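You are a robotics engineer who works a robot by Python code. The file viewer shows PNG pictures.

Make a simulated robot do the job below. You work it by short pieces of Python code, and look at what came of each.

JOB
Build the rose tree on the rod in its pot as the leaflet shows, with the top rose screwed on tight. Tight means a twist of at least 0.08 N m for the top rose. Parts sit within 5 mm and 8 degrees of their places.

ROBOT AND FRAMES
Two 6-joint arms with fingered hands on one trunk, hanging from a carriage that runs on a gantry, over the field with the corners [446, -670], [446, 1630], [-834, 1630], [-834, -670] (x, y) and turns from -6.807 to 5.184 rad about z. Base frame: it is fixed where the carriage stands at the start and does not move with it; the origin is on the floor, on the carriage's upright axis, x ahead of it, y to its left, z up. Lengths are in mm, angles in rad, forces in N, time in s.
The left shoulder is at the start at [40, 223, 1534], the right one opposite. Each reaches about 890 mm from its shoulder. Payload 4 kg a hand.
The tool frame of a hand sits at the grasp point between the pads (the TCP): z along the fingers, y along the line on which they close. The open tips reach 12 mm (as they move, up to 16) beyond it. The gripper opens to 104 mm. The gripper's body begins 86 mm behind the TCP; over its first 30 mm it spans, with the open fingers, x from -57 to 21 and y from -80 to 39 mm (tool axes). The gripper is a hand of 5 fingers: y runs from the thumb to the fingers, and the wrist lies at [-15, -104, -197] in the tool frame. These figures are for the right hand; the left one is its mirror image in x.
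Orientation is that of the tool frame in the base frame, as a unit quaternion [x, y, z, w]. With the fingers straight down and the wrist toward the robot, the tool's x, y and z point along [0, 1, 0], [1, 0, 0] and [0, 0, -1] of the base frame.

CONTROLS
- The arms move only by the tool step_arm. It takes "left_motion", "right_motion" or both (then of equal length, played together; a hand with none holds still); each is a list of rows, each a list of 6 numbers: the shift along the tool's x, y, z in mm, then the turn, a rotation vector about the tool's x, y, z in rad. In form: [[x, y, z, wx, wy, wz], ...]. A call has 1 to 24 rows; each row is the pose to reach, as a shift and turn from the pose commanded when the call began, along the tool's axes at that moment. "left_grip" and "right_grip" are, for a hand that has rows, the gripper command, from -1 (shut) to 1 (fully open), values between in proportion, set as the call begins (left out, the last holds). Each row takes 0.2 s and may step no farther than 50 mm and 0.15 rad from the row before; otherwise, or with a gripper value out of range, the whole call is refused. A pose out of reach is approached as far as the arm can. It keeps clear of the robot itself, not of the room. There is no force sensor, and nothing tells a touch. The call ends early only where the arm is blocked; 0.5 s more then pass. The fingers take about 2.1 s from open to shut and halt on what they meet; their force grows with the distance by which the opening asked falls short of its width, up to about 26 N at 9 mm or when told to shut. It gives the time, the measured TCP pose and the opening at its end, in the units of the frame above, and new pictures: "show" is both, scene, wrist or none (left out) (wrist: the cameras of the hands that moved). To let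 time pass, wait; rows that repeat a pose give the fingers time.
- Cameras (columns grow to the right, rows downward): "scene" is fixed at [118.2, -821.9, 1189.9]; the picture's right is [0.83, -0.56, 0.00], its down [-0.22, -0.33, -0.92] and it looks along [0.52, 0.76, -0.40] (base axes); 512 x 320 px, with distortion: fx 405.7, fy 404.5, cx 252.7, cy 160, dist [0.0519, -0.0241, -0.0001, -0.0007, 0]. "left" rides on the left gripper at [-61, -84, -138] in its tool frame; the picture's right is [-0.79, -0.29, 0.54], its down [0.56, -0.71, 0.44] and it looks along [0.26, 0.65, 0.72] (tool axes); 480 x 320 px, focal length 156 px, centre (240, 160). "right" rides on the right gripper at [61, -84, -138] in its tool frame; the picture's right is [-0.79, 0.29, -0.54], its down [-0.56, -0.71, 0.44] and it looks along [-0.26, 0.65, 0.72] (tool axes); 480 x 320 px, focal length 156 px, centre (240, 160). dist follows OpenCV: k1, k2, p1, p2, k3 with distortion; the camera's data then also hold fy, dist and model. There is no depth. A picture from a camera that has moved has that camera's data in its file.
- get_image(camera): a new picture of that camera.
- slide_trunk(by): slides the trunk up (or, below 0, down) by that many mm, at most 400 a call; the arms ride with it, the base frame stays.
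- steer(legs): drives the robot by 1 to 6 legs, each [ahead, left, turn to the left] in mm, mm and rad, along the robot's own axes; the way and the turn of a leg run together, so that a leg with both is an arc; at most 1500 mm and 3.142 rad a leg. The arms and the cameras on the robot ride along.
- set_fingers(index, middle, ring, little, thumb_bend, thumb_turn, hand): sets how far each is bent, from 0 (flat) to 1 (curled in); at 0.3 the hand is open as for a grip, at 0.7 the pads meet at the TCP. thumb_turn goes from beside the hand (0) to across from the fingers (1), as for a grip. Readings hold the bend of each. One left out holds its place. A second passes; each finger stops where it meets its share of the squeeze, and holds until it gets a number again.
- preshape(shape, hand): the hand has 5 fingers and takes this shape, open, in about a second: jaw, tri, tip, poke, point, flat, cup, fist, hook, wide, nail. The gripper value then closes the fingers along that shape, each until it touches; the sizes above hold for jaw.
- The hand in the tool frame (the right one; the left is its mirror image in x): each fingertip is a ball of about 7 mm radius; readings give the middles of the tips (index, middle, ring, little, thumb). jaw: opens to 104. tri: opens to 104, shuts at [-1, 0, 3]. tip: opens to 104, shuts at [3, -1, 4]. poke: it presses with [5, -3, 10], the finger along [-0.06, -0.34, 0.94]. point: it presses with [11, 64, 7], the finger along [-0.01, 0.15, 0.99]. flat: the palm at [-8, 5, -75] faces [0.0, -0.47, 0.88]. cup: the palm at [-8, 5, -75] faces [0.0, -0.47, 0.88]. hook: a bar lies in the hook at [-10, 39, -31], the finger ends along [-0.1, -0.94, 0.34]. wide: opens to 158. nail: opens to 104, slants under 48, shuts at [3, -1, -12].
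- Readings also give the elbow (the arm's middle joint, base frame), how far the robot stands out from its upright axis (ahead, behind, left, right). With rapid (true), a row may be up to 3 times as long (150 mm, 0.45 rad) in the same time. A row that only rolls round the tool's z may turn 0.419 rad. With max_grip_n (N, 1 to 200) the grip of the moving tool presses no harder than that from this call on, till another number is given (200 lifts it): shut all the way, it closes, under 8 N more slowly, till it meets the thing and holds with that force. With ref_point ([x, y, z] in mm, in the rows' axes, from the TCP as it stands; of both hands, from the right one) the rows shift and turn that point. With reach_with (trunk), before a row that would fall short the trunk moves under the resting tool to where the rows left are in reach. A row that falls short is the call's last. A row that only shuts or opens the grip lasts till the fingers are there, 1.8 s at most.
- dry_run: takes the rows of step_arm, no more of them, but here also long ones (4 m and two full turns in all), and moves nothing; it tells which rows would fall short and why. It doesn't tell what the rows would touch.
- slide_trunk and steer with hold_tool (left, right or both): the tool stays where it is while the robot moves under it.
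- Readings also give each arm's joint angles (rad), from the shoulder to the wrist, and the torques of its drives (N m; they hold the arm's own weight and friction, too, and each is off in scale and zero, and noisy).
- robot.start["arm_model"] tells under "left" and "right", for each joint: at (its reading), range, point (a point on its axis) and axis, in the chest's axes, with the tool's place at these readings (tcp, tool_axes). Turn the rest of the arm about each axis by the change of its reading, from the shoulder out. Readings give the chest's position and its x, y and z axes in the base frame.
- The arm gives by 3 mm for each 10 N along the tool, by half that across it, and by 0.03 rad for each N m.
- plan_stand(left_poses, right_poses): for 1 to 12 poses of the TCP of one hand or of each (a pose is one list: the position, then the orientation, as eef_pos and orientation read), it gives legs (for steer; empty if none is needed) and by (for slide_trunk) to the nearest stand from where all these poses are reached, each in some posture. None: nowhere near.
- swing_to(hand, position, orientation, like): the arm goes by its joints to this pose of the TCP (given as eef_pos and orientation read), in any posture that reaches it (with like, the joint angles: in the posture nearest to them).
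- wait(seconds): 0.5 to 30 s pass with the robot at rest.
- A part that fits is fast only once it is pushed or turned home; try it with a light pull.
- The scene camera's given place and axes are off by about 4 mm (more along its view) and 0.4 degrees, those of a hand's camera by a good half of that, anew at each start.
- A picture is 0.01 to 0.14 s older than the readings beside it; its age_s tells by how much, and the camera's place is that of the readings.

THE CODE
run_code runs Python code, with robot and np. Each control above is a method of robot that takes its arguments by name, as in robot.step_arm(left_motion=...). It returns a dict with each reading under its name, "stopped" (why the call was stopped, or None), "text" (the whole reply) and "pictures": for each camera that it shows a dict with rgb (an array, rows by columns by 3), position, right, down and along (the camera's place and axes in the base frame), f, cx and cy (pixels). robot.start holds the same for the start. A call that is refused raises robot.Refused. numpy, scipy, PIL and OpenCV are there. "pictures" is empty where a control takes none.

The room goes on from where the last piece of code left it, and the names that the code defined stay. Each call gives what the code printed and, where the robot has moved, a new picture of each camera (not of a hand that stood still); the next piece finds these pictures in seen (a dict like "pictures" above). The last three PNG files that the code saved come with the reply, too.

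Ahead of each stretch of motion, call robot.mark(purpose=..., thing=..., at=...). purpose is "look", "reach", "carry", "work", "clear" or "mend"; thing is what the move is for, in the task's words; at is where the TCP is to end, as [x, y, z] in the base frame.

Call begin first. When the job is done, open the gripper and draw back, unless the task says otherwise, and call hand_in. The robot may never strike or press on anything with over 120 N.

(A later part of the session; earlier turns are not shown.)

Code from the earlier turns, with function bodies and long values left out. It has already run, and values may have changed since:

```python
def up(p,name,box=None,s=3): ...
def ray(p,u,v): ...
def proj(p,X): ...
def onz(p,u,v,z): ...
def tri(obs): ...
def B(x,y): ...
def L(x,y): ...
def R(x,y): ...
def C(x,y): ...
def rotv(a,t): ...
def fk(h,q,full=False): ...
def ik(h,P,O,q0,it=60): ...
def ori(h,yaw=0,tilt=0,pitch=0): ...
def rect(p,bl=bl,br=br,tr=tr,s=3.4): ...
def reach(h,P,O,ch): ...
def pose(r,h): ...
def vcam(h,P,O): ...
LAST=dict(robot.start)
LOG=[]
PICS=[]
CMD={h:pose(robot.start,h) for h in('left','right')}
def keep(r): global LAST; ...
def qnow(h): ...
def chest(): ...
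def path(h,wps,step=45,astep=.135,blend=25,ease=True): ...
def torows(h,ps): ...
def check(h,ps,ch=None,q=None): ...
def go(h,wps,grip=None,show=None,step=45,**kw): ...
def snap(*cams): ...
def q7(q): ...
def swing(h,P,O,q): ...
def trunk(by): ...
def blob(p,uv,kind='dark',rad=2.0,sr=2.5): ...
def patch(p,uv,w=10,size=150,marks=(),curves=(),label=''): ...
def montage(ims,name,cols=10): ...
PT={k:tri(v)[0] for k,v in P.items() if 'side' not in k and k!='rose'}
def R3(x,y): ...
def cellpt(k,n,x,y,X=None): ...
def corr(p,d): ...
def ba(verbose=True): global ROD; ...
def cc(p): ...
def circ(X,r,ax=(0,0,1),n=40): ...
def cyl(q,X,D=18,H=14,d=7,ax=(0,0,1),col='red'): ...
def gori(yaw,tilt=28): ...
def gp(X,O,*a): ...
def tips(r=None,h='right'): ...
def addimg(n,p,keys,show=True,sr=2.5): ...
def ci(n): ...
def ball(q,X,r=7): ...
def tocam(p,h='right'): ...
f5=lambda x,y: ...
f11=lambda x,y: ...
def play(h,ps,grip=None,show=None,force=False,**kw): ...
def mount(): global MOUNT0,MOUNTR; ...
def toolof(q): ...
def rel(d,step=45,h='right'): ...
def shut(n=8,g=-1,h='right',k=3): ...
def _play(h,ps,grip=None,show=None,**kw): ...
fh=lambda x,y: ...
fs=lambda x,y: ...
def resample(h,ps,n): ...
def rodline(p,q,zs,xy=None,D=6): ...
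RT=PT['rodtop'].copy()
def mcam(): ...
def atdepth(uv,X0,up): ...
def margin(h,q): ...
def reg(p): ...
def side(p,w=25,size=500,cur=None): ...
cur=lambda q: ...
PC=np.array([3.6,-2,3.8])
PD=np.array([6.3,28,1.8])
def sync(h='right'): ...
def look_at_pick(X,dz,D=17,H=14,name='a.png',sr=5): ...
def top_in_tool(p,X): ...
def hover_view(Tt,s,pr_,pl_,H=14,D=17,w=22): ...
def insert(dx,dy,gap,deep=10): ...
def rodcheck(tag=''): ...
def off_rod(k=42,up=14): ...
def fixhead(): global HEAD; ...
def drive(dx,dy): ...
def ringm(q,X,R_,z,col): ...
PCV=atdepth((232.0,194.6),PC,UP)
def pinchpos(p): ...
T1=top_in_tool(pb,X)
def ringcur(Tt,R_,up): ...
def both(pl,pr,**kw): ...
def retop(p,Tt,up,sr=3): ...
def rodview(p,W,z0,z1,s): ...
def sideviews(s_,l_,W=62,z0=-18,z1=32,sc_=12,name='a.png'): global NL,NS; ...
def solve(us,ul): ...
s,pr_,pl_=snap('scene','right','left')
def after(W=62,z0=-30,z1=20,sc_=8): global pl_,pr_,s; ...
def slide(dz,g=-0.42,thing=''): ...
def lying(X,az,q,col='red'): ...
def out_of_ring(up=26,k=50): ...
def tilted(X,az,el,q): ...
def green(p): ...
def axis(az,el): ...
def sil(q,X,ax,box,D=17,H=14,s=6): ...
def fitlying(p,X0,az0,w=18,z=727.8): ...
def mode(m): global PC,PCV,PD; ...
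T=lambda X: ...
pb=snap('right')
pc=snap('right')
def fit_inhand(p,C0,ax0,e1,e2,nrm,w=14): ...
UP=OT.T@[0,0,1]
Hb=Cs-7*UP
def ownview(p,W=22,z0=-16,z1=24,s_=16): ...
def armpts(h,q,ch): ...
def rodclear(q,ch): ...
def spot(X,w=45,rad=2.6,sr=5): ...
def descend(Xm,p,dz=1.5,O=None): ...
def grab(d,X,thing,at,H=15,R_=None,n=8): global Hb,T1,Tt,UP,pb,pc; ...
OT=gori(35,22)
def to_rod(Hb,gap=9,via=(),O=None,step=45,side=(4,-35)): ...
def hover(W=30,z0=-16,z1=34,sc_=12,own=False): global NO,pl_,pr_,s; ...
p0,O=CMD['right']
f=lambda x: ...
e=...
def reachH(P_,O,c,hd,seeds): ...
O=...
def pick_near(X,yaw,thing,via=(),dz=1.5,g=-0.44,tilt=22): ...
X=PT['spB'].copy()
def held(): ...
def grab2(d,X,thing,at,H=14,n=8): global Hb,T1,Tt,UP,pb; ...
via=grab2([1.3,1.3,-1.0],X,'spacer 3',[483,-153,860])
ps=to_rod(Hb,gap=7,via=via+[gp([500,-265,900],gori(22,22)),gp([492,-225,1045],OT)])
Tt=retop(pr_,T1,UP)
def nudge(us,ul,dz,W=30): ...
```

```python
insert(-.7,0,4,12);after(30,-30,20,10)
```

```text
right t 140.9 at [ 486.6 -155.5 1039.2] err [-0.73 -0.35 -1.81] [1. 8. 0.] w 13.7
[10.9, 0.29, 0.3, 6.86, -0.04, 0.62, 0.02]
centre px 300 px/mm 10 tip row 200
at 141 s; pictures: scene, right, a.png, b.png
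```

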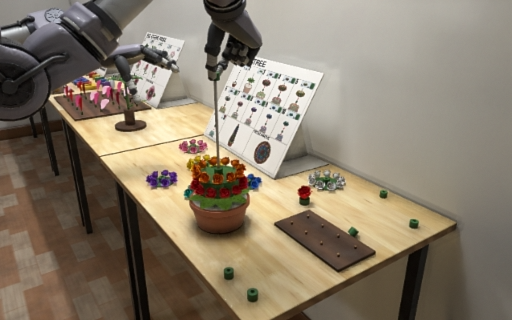

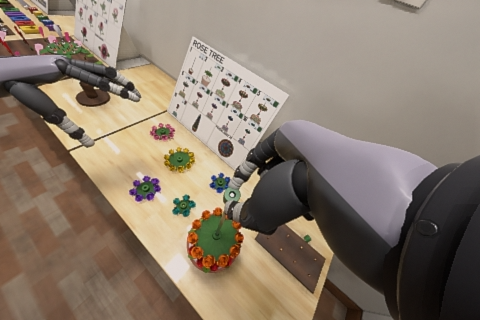

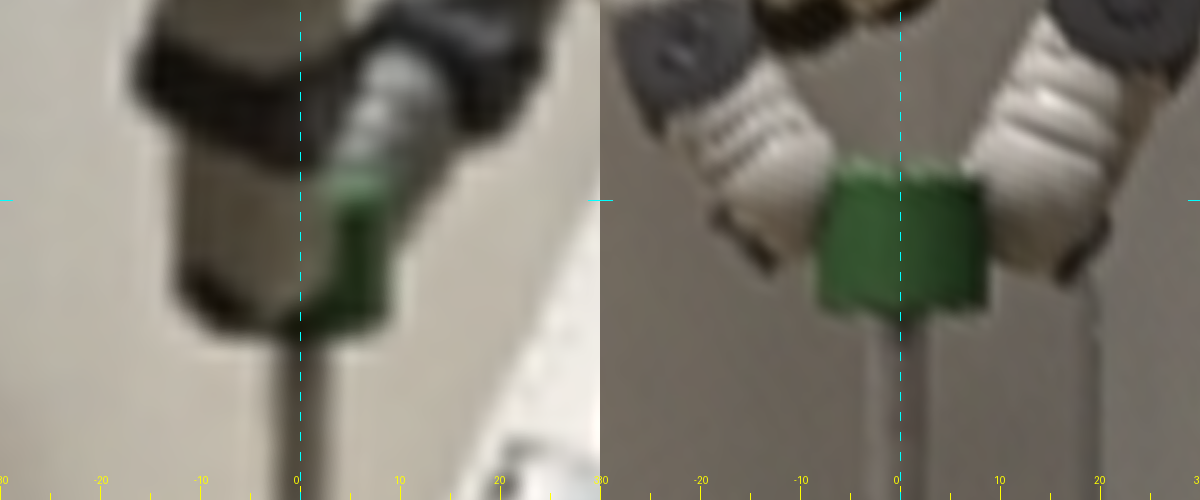

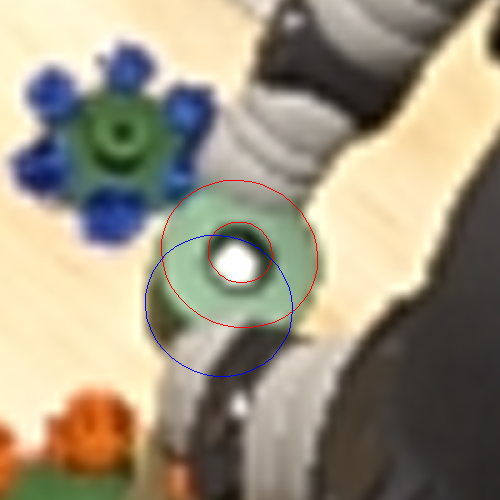

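```python
slide(179,thing='spacer 3')
import shutil;shutil.copy('a.png','c.png')
def stands(X,yaws=(10,25,35),tilt=22,xs=range(0,201,30),ys=range(0,501,40),mm=.3):
    res=[]
    for cx in xs:
        for cy in ys:
            for y in yaws:
                ch=np.array([cx,cy,1409.]);m_,q=reach('right',gp(X-[0,0,2],gori(y,tilt))[0],gori(y,tilt),ch)
                if m_>mm and rodclear(q,ch)>110: res.append((round(np.hypot(cx,cy)),cx,cy,y,round(float(m_),2),round(float(rodclear(q,ch)))))
    print(sorted(res)[:8])
stands(PT['yellow']);stands(PT['pink']);stands(PT['purple']);stands(PT['blue']);stands(PT['teal'])
```

```text
right t 143.4 at [ 487.1 -154.6  862. ] err [-0.23  0.55 -0.01] [-2.  8. -2.] w 14.2
moved [   0.5    0.9 -177.2] [9.97, -1.92, -0.01, 7.3, 0.31, 0.09, 0.09]
right t 144.9 at [ 488.3 -152.9  861.4] err [ 0.97  2.25 -0.61] [ 1.  9. -2.] w 29.7
rod [-2.5, -2.5] [0.25, 0.15]
[(286, 60, 280, 25, 0.38, 165), (286, 60, 280, 35, 0.35, 158), (294, 90, 280, 25, 0.37, 165), (294, 90, 280, 35, 0.43, 158), (305, 120, 280, 25, 0.37, 165), (305, 120, 280, 35, 0.43, 158), (318, 150, 280, 25, 0.37, 165), (318, 150, 280, 35, 0.43, 158)]
[(418, 120, 400, 35, 0.33, 306), (427, 150, 400, 35, 0.33, 306), (439, 180, 400, 35, 0.32, 306), (444, 60, 440, 10, 0.33, 334), (449, 90, 440, 10, 0.32, 334), (449, 90, 440, 25, 0.43, 315), (456, 120, 440, 10, 0.31, 334), (456, 120, 440, 25, 0.43, 315)]
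[(240, 0, 240, 35, 0.35, 154), (242, 30, 240, 35, 0.35, 154), (247, 60, 240, 35, 0.35, 154), (256, 90, 240, 35, 0.35, 154), (268, 120, 240, 35, 0.34, 154), (280, 0, 280, 10, 0.34, 210), (280, 0, 280, 25, 0.46, 175), (280, 0, 280, 35, 0.51, 154)]
[]
[]
at 145 s; pictures: scene, right, a.png, c.png
```

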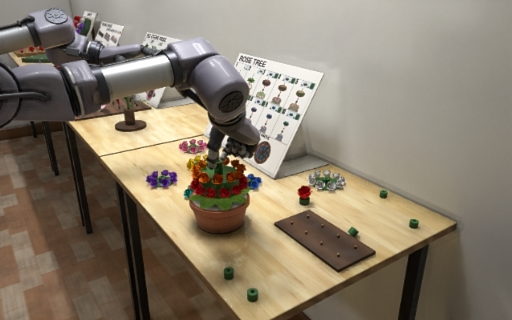

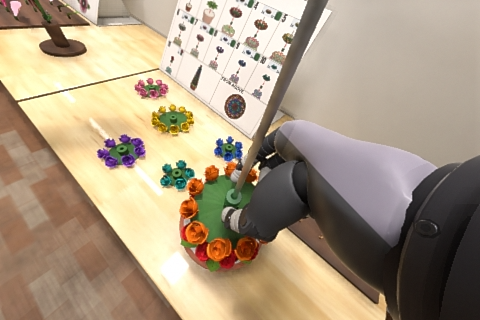

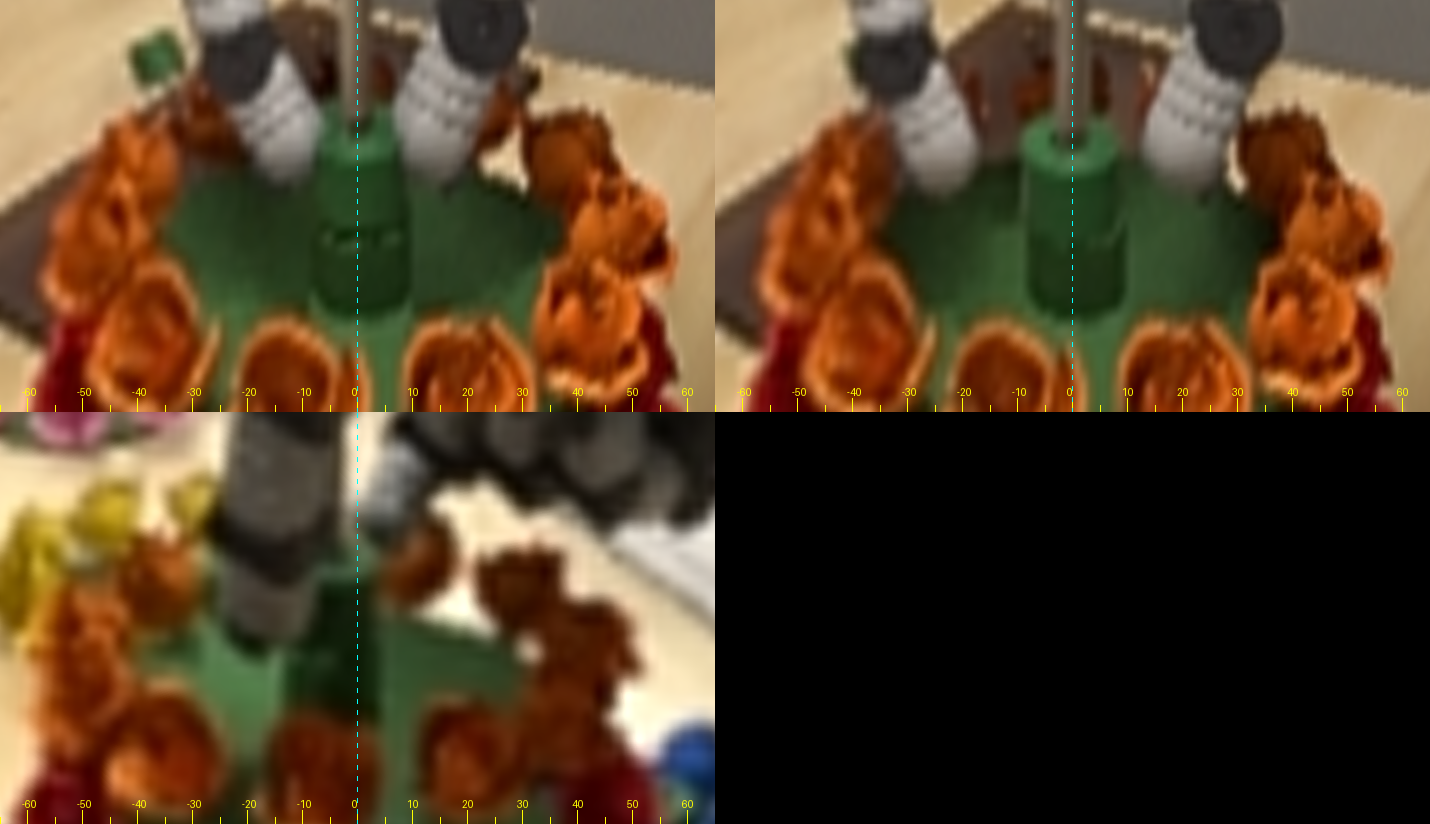

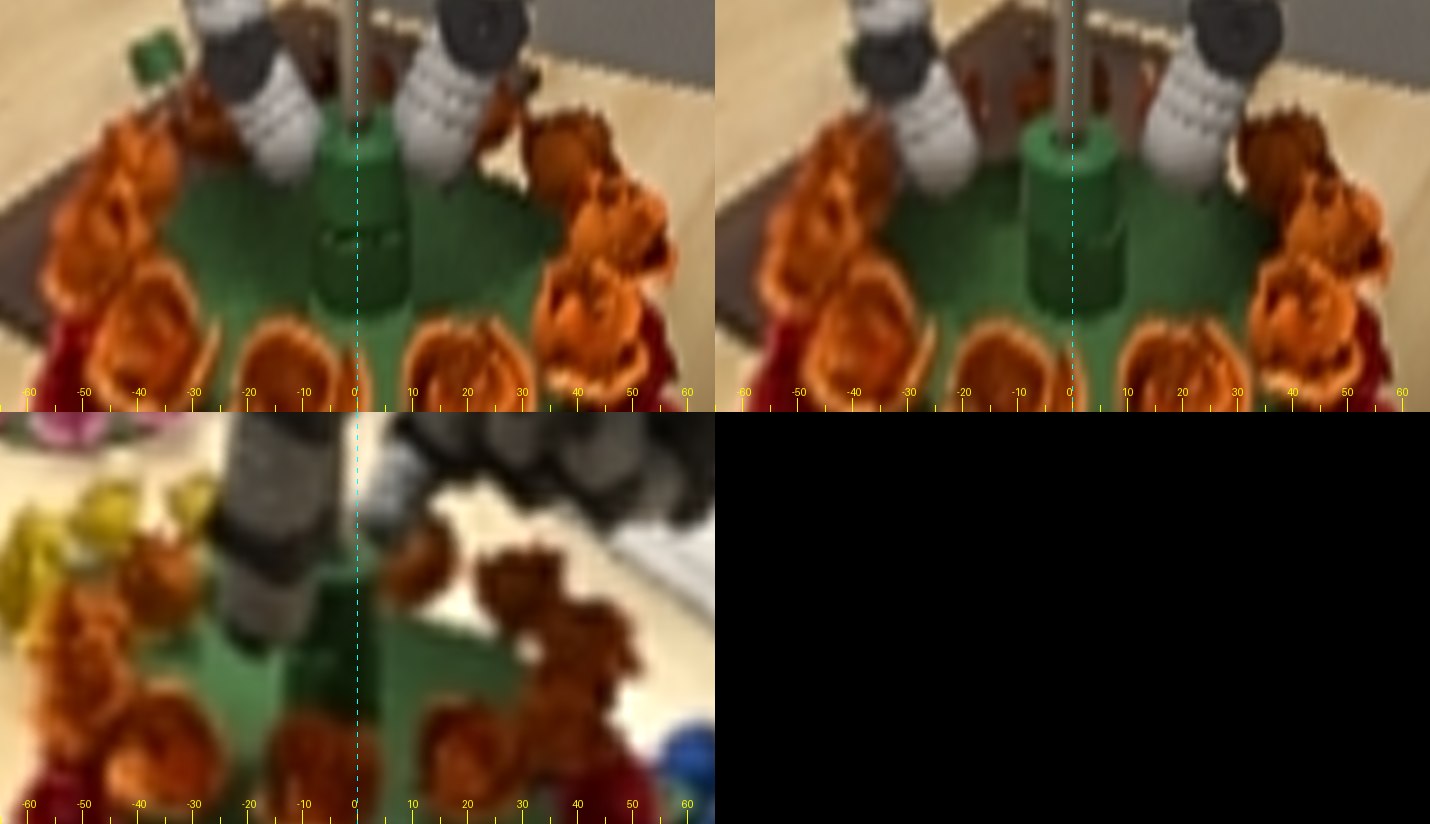

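```python
def over_top(z=1075):
    sync();p0,O=CMD['right'];d=O@PD;d/=np.linalg.norm(d);n=np.cross(d,[0,0,1])
    return play('right',path('right',[(p0+[0,0,26],O,26),(p0+n*28+[0,0,60],O,42),(np.r_[(p0+n*28)[:2],z],O,45)]),grip=-0.44,max_grip_n=20)
X=PT['yellow'].copy();robot.mark(purpose='reach',thing='yellow ring',at=X.tolist())
over_top();drive(70-chest()[0],290-chest()[1])
pick_near(X,25,'yellow ring',dz=1.0)
d,p=look_at_pick(X,2.2,H=13)
```

```text
right t 146.6 at [ 504.8 -177.9 1072.8] err [ 0.44 -2.06 -2.2 ] [-2.  8. -2.] w 29.7
steer 148.7 [74.4, 298.1, -0.005] [71.3, 297.1, 1408.9] -0.0074 [571.8, 118.7, 1073.4]
right t 151.3 at [589.8 114.7 733.6] err [-2.05 -1.01 -2.07] [-1.  5. -3.] w 29.6
[11.48, 0.07, 0.11, 5.95, -0.27, 0.17, -0.01]
top [588.93 119.53 734.52] pinch [588.37 117.12 732.13] shift [0.56 2.4  0.18] along 1.53 left 1.94
at 151 s; pictures: scene, right, left, a.png
```

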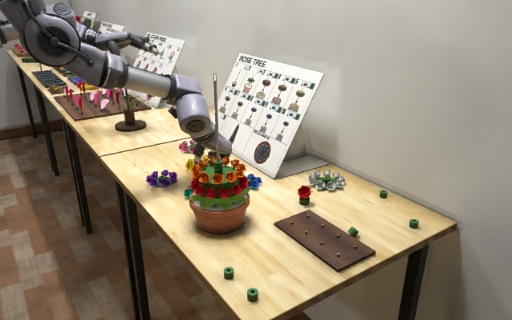

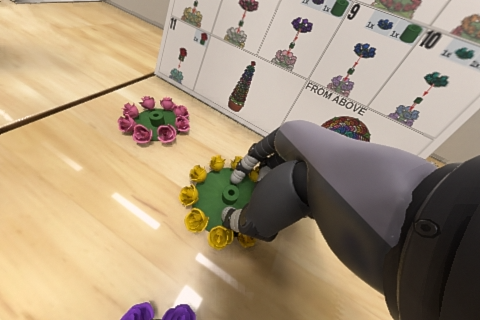

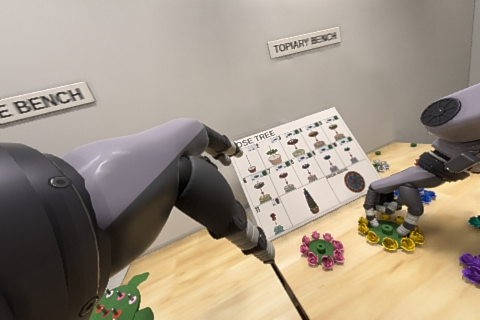

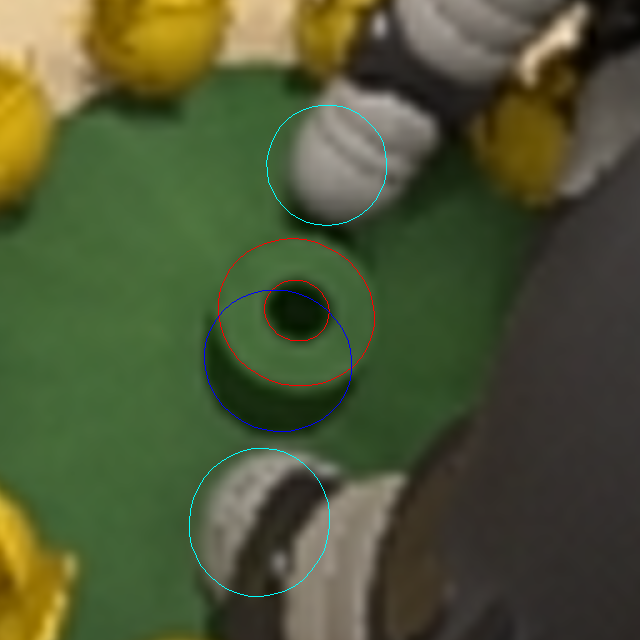

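```python
RB=np.array([1.,1.5,0])
def fetch_back(via,gap=24):
    ch=chest();tg=RT+RB+[0,0,gap]-OT@Hb+np.r_[ch[:2],0]
    play('right',path('right',list(via)+[(tg,OT,42)]));held()
    drive(-chest()[0],-chest()[1]);held()
    p=snap('right');Pe,Oe=toolof(cc(p));Pp,Oo=pose(LAST,'right');e=(Pe+Oe@Hb+Pp+Oo@Hb)/2-RT;print('hole - tip',e);return e
via=grab2([.5,2.2,0],X,'yellow ring',[483,-153,876],H=15)
e=fetch_back(via)
p0,O=CMD['right'];d=-(e-RB-[0,0,6]);play('right',path('right',[(p0+d+[0,0,8],O,10),(p0+d,O,8)]))
hover(62,-14,34,12)
```

```text
right t 151.9 at [590.2 117.  733.8] err [-2.15 -0.91 -1.87] [-1.  8. -3.] w 26.7
right t 153.2 at [588.3 118.6 734.6] err [-4.05  0.69 -1.07] [-2.  9. -2.] w 11.8
[ 5.8 12.5  4.3] [ -0.4 -13.1   3.7] mid [ 2.7 -0.3  4. ] dist 26.3
pinch [588.94 120.56 731.55]
tips apart 26.3
top in tool [5.71 1.14 1.35] above pinch 3.0
right t 156.4 at [ 560.3  142.9 1076. ] err [ 3.19  0.51 -0.68] [-0. 15. -4.] w 0.0
tips apart 12.0
Traceback (most recent call last):
  File "code96", line 8, in <module>
    e=fetch_back(via)
  File "code96", line 4, in fetch_back
    play('right',path('right',list(via)+[(tg,OT,42)]));held()
                                                       ~~~~^^
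  File "code91", line 2, in held
    t=np.array(LAST['right_fingertips']);dd=np.linalg.norm(t[0]-t[4]);print('tips apart',dd.round(1));assert dd>21.5
                                                                                                             ^^^^^^^
AssertionError
at 156 s; pictures: scene, right
```

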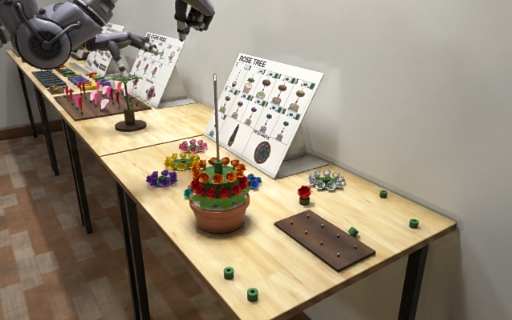

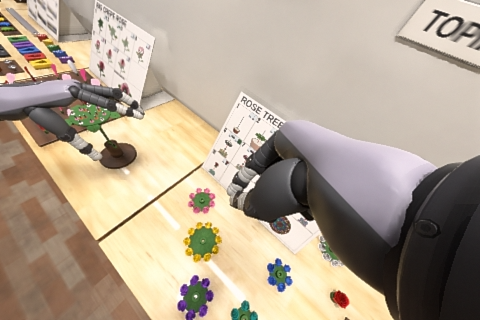

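```python
pn,ln=snap('right','left');q=cc(pn);b=blob(pn,(203,241),'dark',1.5,3);Xy=onz(q,*b,734.5);print(Xy)
pl0=[x for x in PICS if x['cam']=='right' and x['rd'] and abs(x['rd']['time']-151.3)<.05][0]
montage([patch(pl0,(228,196),45,500,marks=[((232,194.6),'cyan')]),patch(pb,(228,196),45,500,marks=[((232,194.6),'cyan')]),patch(pn,b,25,500,curves=cyl(q,Xy,17,13))],'a.png')
patch(pb,(232,194),22,660,curves=cyl(mcam(),T1,17,13,ax=UP),marks=[((232,194.6),'cyan')]).save('b.png')
for l in LOG[-4:]: print(l['time'],l['right_gripper_width'],l['right_fingertips'][0],l['right_fingertips'][4],l['right_joint torques'])
```

```text
[549.3  178.64 734.5 ]
151.3 29.6 [6.9, 20.1, 4.0] [-0.1, -21.6, 2.0] [11.48, 0.07, 0.11, 5.95, -0.27, 0.17, -0.01]
151.9 26.7 [6.9, 20.1, 4.0] [0.7, -22.2, 3.1] [11.95, 0.02, 0.07, 5.69, -0.17, 0.1, 0.0]
153.2 11.8 [5.8, 12.5, 4.3] [-0.4, -13.1, 3.7] [12.54, 0.52, 0.1, 5.33, -0.38, 0.29, -0.04]
156.4 0.0 [5.9, 3.5, 3.9] [-2.3, -5.0, 2.0] [12.31, 0.23, 0.03, 6.11, -0.03, 0.57, 0.02]
at 156 s; pictures: a.png, b.png
```

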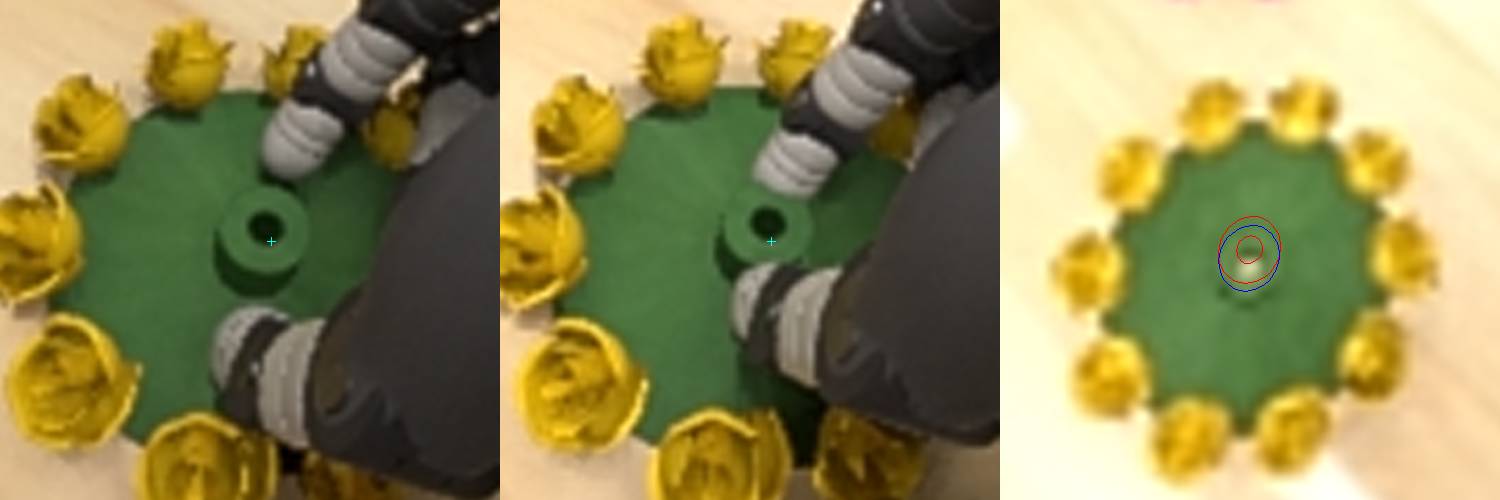

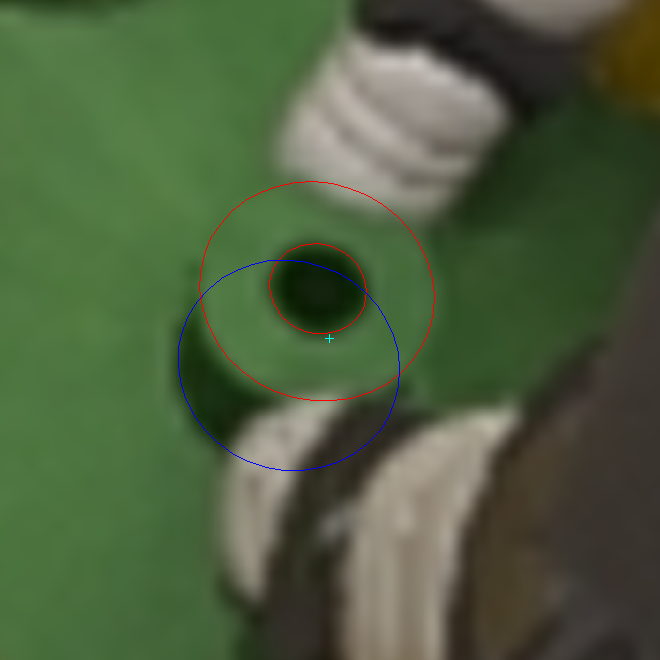

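```python
LEFT=gori(0,22).T@[0,1,0];PCV=PCV-0.8*LEFT;TIPP=(PC.copy(),PD.copy(),PCV.copy());print(PCV)
def hole(p,X,sr=5):
    q=cc(p);b=blob(p,proj(q,X)[0],'dark',3.2,sr);return onz(q,*b,X[2])
def offs(p,X,dz):
    Xm=hole(p,X);d=Xm-[0,0,dz]-pinchpos(p);a=CMD['right'][1]@PD;a[2]=0;a/=np.linalg.norm(a);l=np.cross([0,0,1],a)
    print('  shift',d,'along %.1f left %.1f'%(d@a,d@l));return Xm,d,d@a,d@l
def settle(X,dz=2.0,H=13):
    "centre the open pinch on the part, then show it"
    p=snap('right');Xm,d,al,lf=offs(p,X,dz)
    for i in range(2):
        if abs(lf)<.7 and abs(al)<2.2 and abs(d[2])<1.1: break
        p0,O=CMD['right'];play('right',[(p0+[d[0],d[1],0],O),(p0+d,O)] if d[2]<-1 else [(p0+d,O)]);p=snap('right');Xm,d,al,lf=offs(p,Xm,dz)
    patch(p,(232,194),32,560,curves=cyl(cc(p),Xm,17,H),marks=[(proj(mcam(),PCV)[0],'cyan')]).save('a.png');return Xm
X=np.array([549.3,178.,734.5]);OT=gori(35,22)
robot.mark(purpose='mend',thing='yellow ring',at=X.tolist())
sync();O=gori(30,22);T=lambda Y,st:(np.array(Y)-O@PCV,O,st)
r=play('right',path('right',[T(X+[0,0,50],42),T(X+[0,0,24],24),T(X+[0,0,14],10)]),grip=-0.44,max_grip_n=20)
p=snap('right');Xm,d,al,lf=offs(p,X,0);patch(p,(232,200),40,560,curves=cyl(cc(p),Xm,17,13)).save('a.png')
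```

```text
[ 1.96 -0.46  3.11]
right t 158.9 at [547.3 174.9 752. ] err [-3.35 -0.41  1.35] [ 1. 10.  2.] w 27.2
  shift [  2.69  -1.99 -15.28] along 1.3 left -3.1
at 159 s; pictures: scene, right, a.png
```

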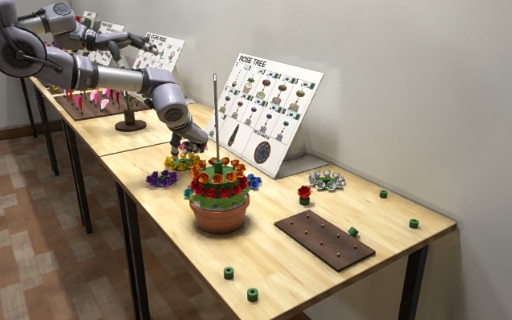

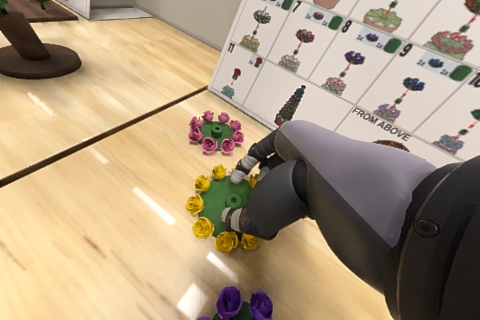

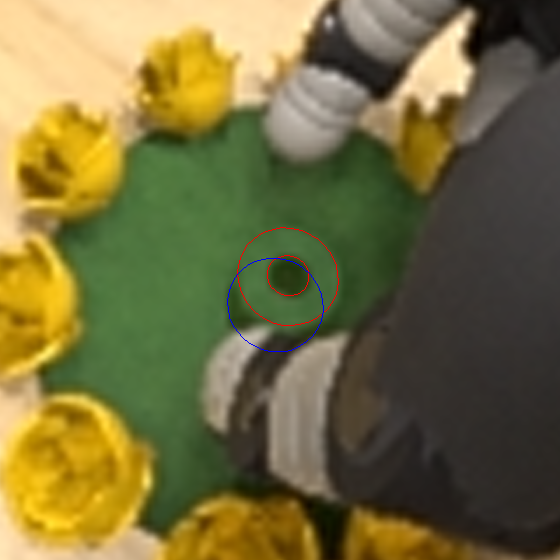

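```python
def sink(d,dz=1.5):
    p0,O=CMD['right'];play('right',path('right',[(p0+[d[0],d[1],d[2]*.45],O,8),(p0+d-[0,0,dz],O,6)]))
sink(d);Xm=settle(Xm)
```

```text
right t 159.9 at [550.  171.5 735.4] err [-3.35 -1.82  1.52] [1. 7. 3.] w 26.8
  shift [ 0.75  0.67 -1.3 ] along 1.0 left 0.2
right t 160.8 at [550.7 173.7 735.3] err [-3.4  -0.29  2.72] [1. 7. 3.] w 29.0
  shift [ 1.08  1.71 -0.77] along 1.8 left 0.9
right t 161.5 at [550.9 174.1 734. ] err [-4.28 -1.6   2.19] [1. 7. 3.] w 28.7
  shift [0.27 1.5  0.04] along 1.0 left 1.2
at 161 s; pictures: scene, right, a.png
```

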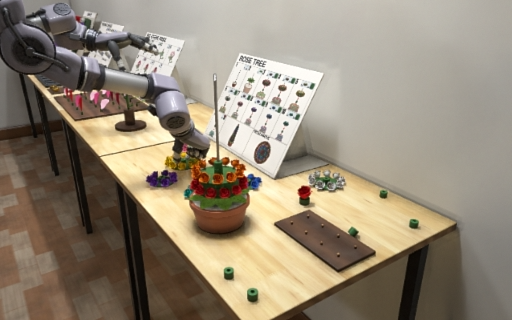

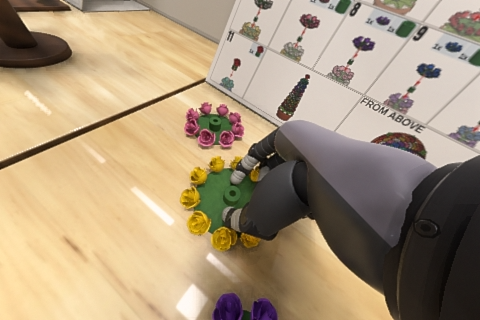

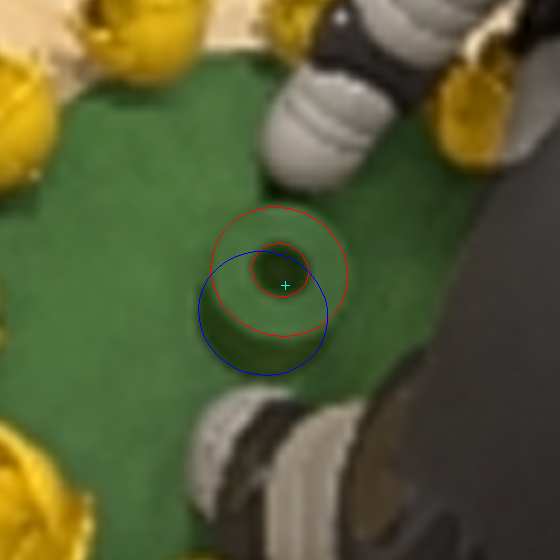

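```python
rs_=[x for x in PICS if x['cam']=='right'][-3:]
for x in rs_:
    b1=blob(x,(232,193),'dark',3.2,4);b2=blob(x,(215.5,121),'dark',2.2,4)
    q=cc(x);print(x['rd']['time'],b1,b2,'yellow - pink',onz(q,*b1,734.5)-onz(q,*b2,734.5),x['rd']['right_joint torques'])
l_=snap('left');patch(l_,proj(cc(l_),Xm)[0],28,800).save('a.png')
```

```text
159.9 [232.75 193.75] [215.25 119.92] yellow - pink [-77.77 -90.23   0.  ] [10.68, -0.68, 0.13, 5.72, -0.09, 0.23, -0.06]
160.8 [232.25 192.58] [215.25 119.92] yellow - pink [-76.87 -88.74   0.  ] [10.18, -1.61, 0.03, 5.76, -0.1, 0.35, -0.05]
161.5 [232.08 192.75] [215.08 120.25] yellow - pink [-76.33 -88.1    0.  ] [10.55, -1.74, 0.03, 5.45, -0.2, 0.21, -0.03]
at 161 s; pictures: a.png
```

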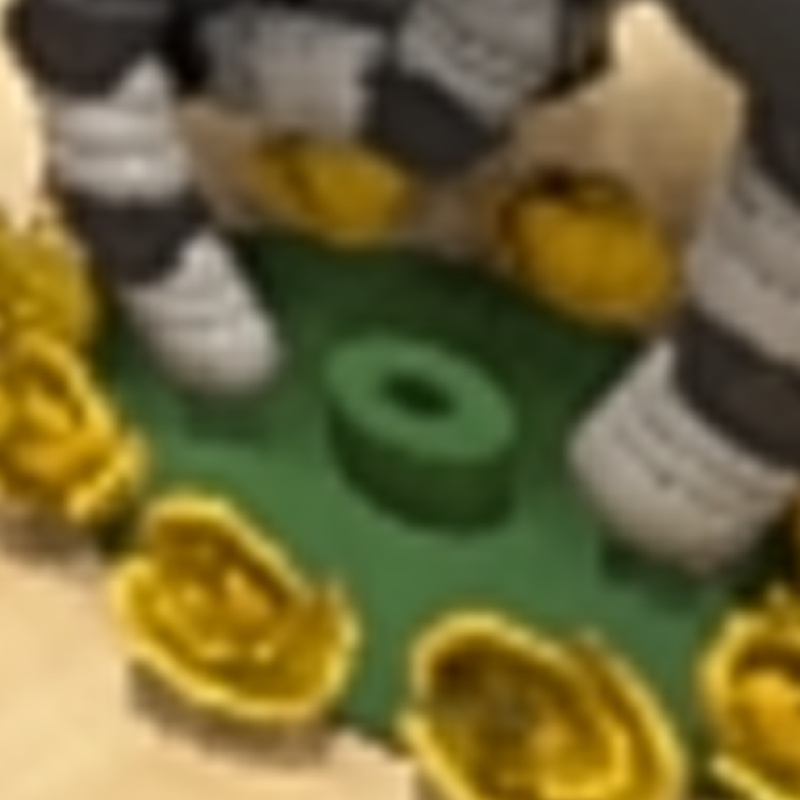

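```python
play('right',rel([0,1.6,0]));p=snap('right');Xm,d,al,lf=offs(p,Xm,2.0);print(blob(p,(215.5,121),'dark',2.2,4),LAST['right_joint torques'])
patch(p,(232,194),32,560,curves=cyl(cc(p),Xm,17,13),marks=[(proj(mcam(),PCV)[0],'cyan')]).save('a.png')
```

```text
right t 162.0 at [552.3 174.2 734.9] err [-2.88 -3.1   3.09] [1. 7. 3.] w 30.2
  shift [0.73 1.67 0.31] along 1.5 left 1.1
[215.75 120.92] [9.75, -2.19, 0.13, 5.52, -0.11, 0.2, -0.04]
at 162 s; pictures: scene, a.png
```

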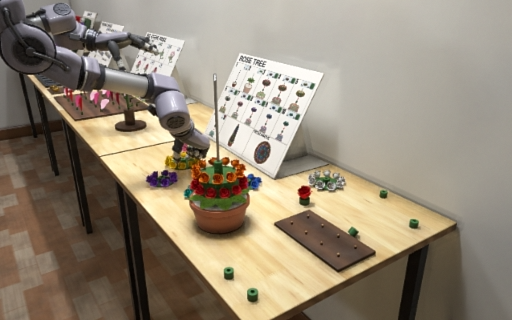

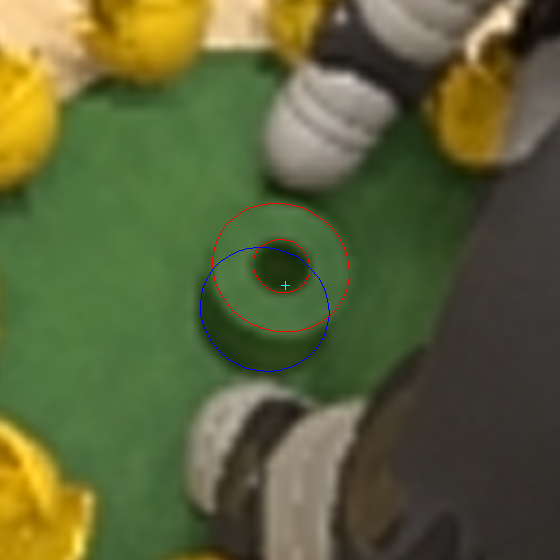

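```python
p0,O=CMD['right'];c=p0+O@PCV
PD=np.array([7.0,28,0.05]);TIPP=(PC.copy(),PD.copy(),PCV.copy());O=gori(30,22);OT=gori(35,22)
play('right',[(c+[0,0,2.5]-O@PCV,O),(c+[-.2,1.0,2.5]-O@PCV,O)]);p=snap('right');Xm,d,al,lf=offs(p,Xm,2.0);print(LAST['right_joint torques'])
l_=snap('left')
montage([patch(p,(232,194),32,560,curves=cyl(cc(p),Xm,17,13),marks=[(proj(mcam(),PCV)[0],'cyan')]),patch(l_,proj(cc(l_),Xm)[0],24,560)],'a.png')
```

```text
right t 162.9 at [554.1 176.2 735.8] err [-1.   -2.17  1.48] [-0.  4. -0.] w 29.4
  shift [ 0.89  3.76 -1.29] along 2.7 left 2.8
[9.8, -2.62, 0.05, 5.14, -0.22, 0.1, -0.05]
at 163 s; pictures: scene, right, a.png
```

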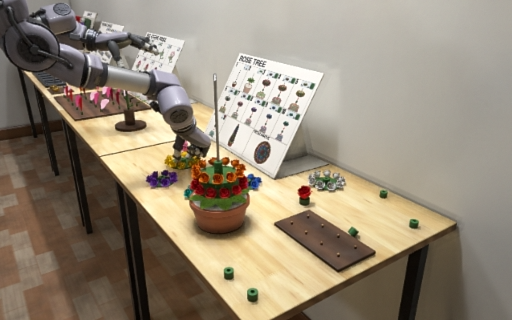

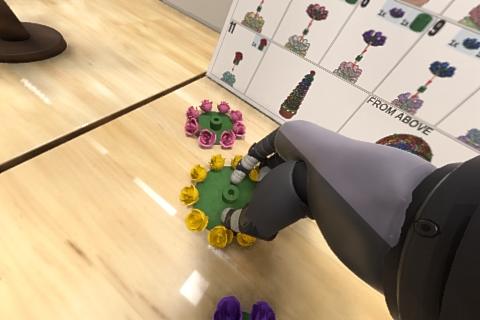

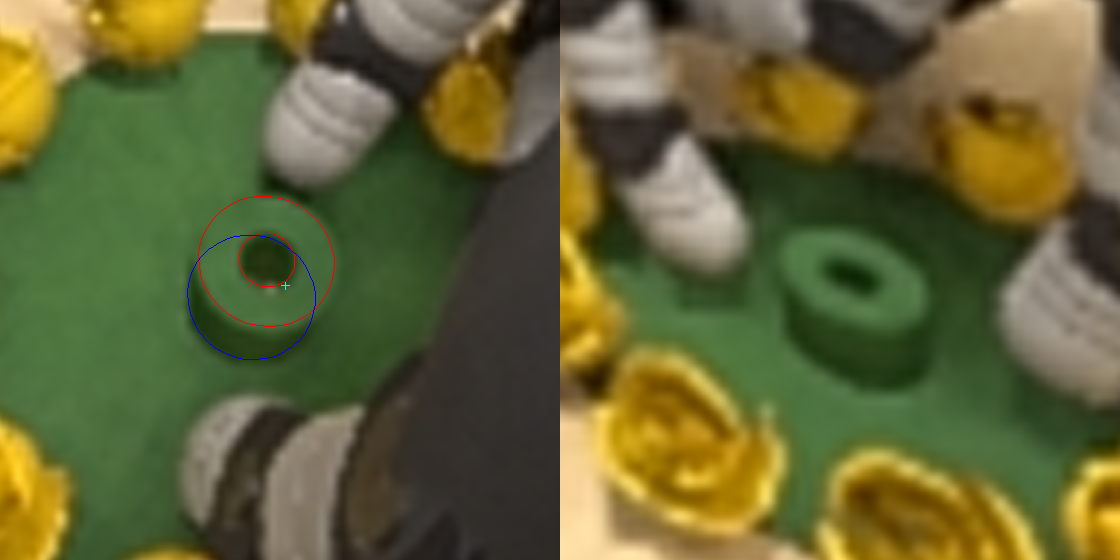

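```python
p0,O=CMD['right'];play('right',[(p0,O),(p0+[0.2,3.3,0],O)],grip=-0.57);p=snap('right');Xm,d,al,lf=offs(p,Xm,2.0);print(LAST['right_joint torques'])
l_=snap('left')
montage([patch(p,(232,194),32,560,curves=cyl(cc(p),Xm,17,13),marks=[(proj(mcam(),PCV)[0],'cyan')]),patch(l_,proj(cc(l_),Xm)[0],24,560)],'a.png')
```

```text
right t 164.0 at [551.6 180.5 734.2] err [-3.7  -1.17 -0.12] [-1.  7.  0.] w 21.4
  shift [ 2.36 -0.15 -0.13] along 2.0 left -1.3
[11.66, -2.3, 0.12, 6.0, -0.16, 0.36, -0.06]
at 164 s; pictures: scene, right, a.png
```

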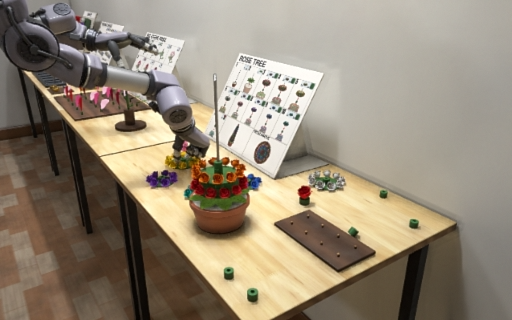

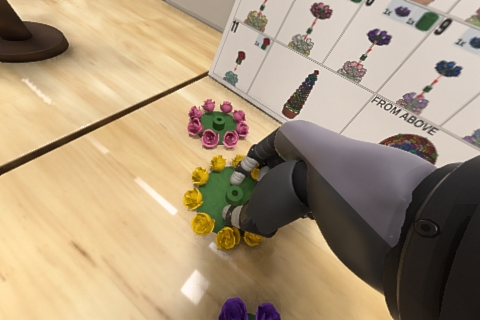

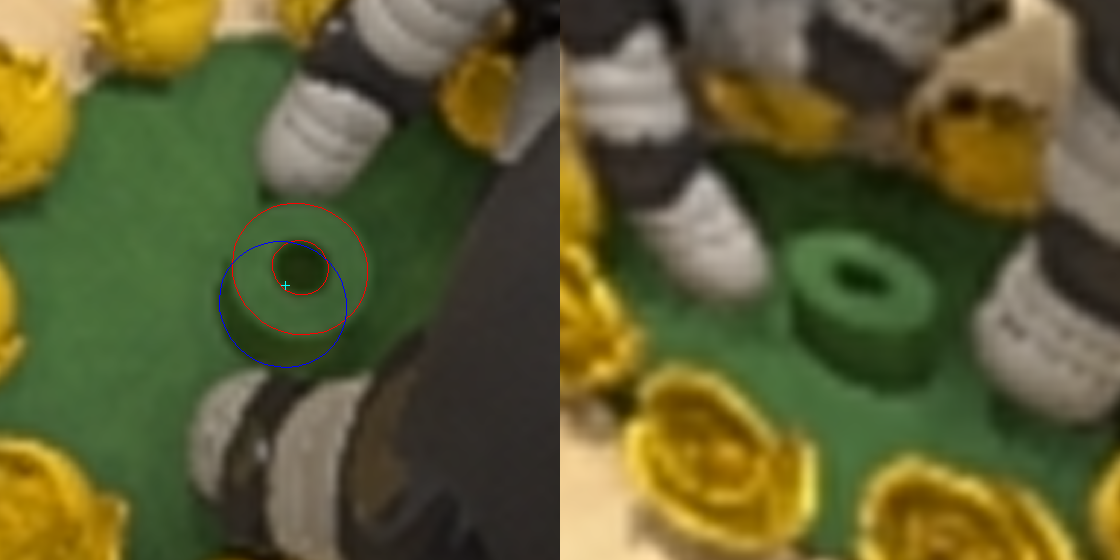

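```python
play('right',rel([2.2,0,0]));p=snap('right');Xm,d,al,lf=offs(p,Xm,2.0)
assert abs(lf)<.9
def clamp(X,H,n=6,k=5):
    global T1,Tt,Hb,UP,pb
    shut(n,k=k);pb=snap('right');held();offs(pb,X,2.0)
    UP=CMD['right'][1].T@[0,0,1];T1=top_in_tool(pb,X);Tt=T1;Hb=Tt-H*UP;print('top in tool',T1)
    patch(pb,(232,194),22,560,curves=cyl(mcam(),T1,17,13,ax=UP),marks=[(proj(mcam(),PCV)[0],'cyan')]).save('a.png')
clamp(Xm,15)
```

```text
right t 164.7 at [554.1 181.6 734.8] err [-3.4  -0.07  0.48] [0. 8. 0.] w 20.9
  shift [ 1.49 -0.24 -0.71] along 1.2 left -1.0
Traceback (most recent call last):
  File "code104", line 2, in <module>
    assert abs(lf)<.9
           ^^^^^^^^^^
AssertionError
at 165 s; pictures: scene
```

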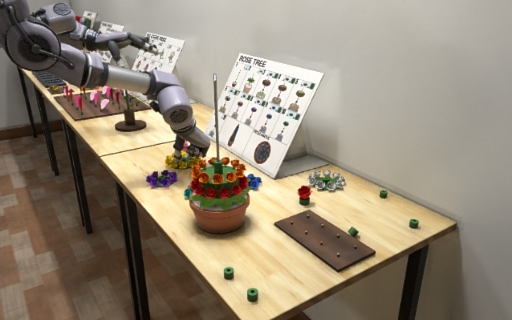

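```python
def clamp(X,H,d=(0,0,0),n=6,k=5):
    global T1,Tt,Hb,UP,pb
    p0,O=CMD['right'];r=play('right',[(p0+np.array(d,float),O)]*k,grip=-1,max_grip_n=n)
    t=np.array(r['right_fingertips']);print(t[0],t[4]);pb=snap('right');offs(pb,X,2.0)
    UP=CMD['right'][1].T@[0,0,1];T1=top_in_tool(pb,X);Tt=T1;Hb=Tt-H*UP;print('top in tool',T1)
    patch(pb,(232,194),22,560,curves=cyl(mcam(),T1,17,13,ax=UP),marks=[(proj(mcam(),PCV)[0],'cyan')]).save('a.png')
clamp(Xm,15,[1.3,-.2,-.4],k=6)
```

```text
right t 166.4 at [555.5 179.6 733.7] err [-3.3  -1.87 -0.22] [-1.  7.  0.] w 10.5
[ 6.1 11.3  4.3] [ -1.  -14.    2.9]
  shift [ 1.02 -0.1   0.55] along 0.8 left -0.6
top in tool [2.52 0.23 0.51]
at 166 s; pictures: scene, right, a.png
```

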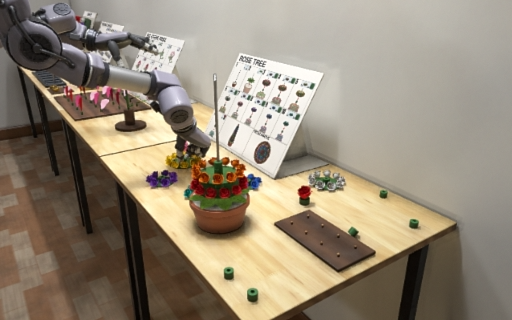

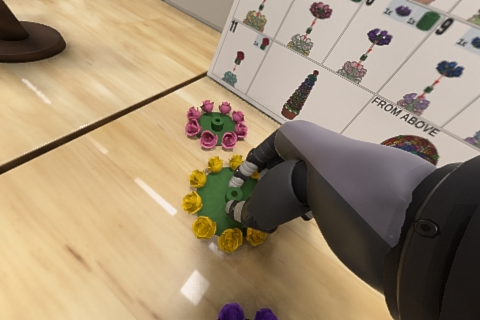

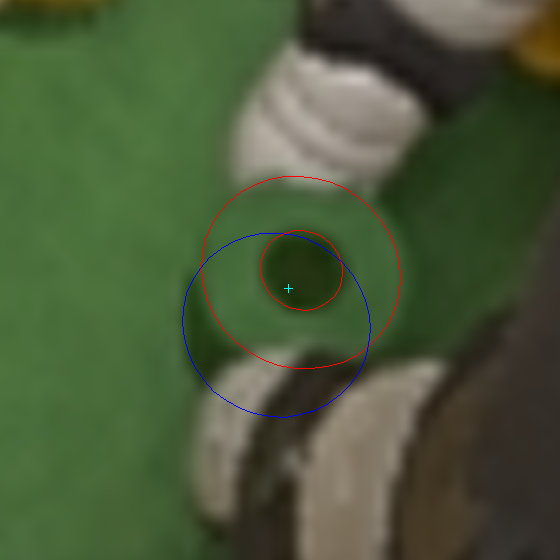

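```python
def lift(thing,at,R_=None,H=15):
    global pc,Tt,Hb
    robot.mark(purpose='carry',thing=thing,at=at)
    p0,O=CMD['right'];r=play('right',[(p0+[0,0,z],O) for z in(5,13,26)]);pc=snap('right');held();Tt=retop(pc,T1,UP);Hb=Tt-H*UP;print('after lift',Tt,Tt-T1)
    montage([patch(p,(228,198) if R_ else (232,194),55 if R_ else 22,650,curves=ringcur(T1,R_,UP) if R_ else cyl(mcam(),T1,17,H,ax=UP)) for p in(pb,pc)],'a.png')
lift('yellow ring',[483,-153,876],43.5)
```

```text
right t 167.4 at [555.5 182.  759.6] err [-3.3   0.53 -0.32] [-1.  7.  0.] w 9.8
tips apart 26.4
after lift [2.87 0.69 0.6 ] [0.35 0.46 0.09]
at 167 s; pictures: scene, right, a.png
```

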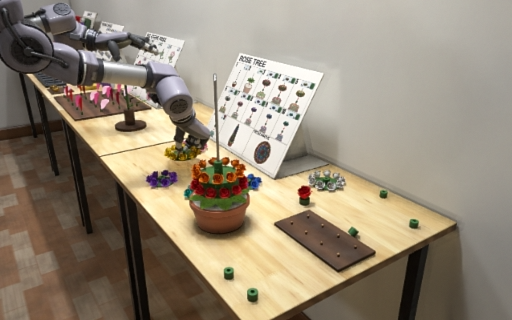

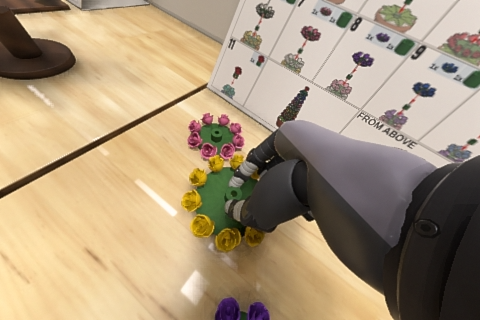

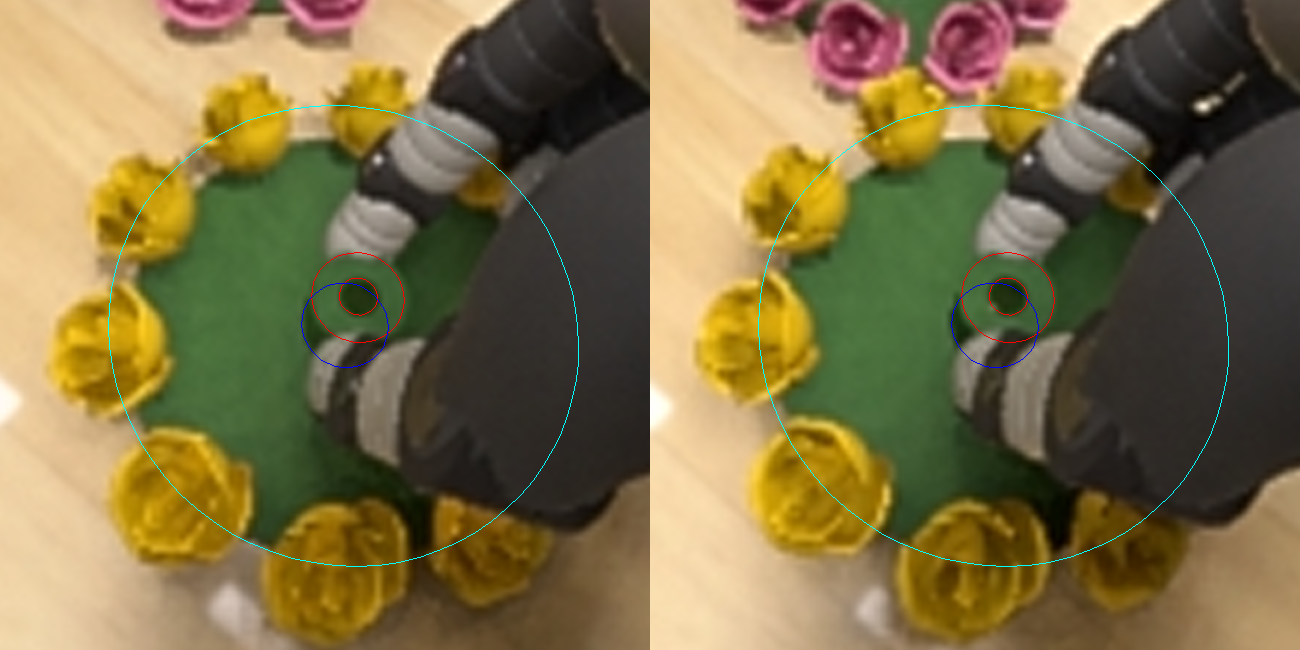

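```python
def down_to(e,gap=6):
    p0,O=CMD['right'];d=-(e-RB-[0,0,gap]);play('right',path('right',[(p0+d+[0,0,8],O,10),(p0+d,O,8)]))
sync();p0,O=CMD['right']
e=fetch_back([(p0+[0,0,30],O,30)]);down_to(e);hover(62,-14,34,12)
```

```text
right t 169.4 at [ 560.2  144.2 1076.1] err [ 3.97 -1.06 -1.02] [-2.  8. -5.] w 9.8
tips apart 26.4
steer 171.7 [2.5, 0.7, -0.016] [1.8, 3.0, 1409.4] -0.0123 [489.5, -155.1, 1075.0]
tips apart 26.4
hole - tip [ 5.45  0.61 22.07]
right t 173.0 at [ 483.6 -151.9 1059.5] err [-1.45  2.31  0.57] [ 3. 10. -5.] w 9.8
own [-0.17  4.    6.86]
reading [-0.34  4.09  6.4 ]
centre px 744 px/mm 12 tip row 408
at 173 s; pictures: scene, right, left, a.png
```

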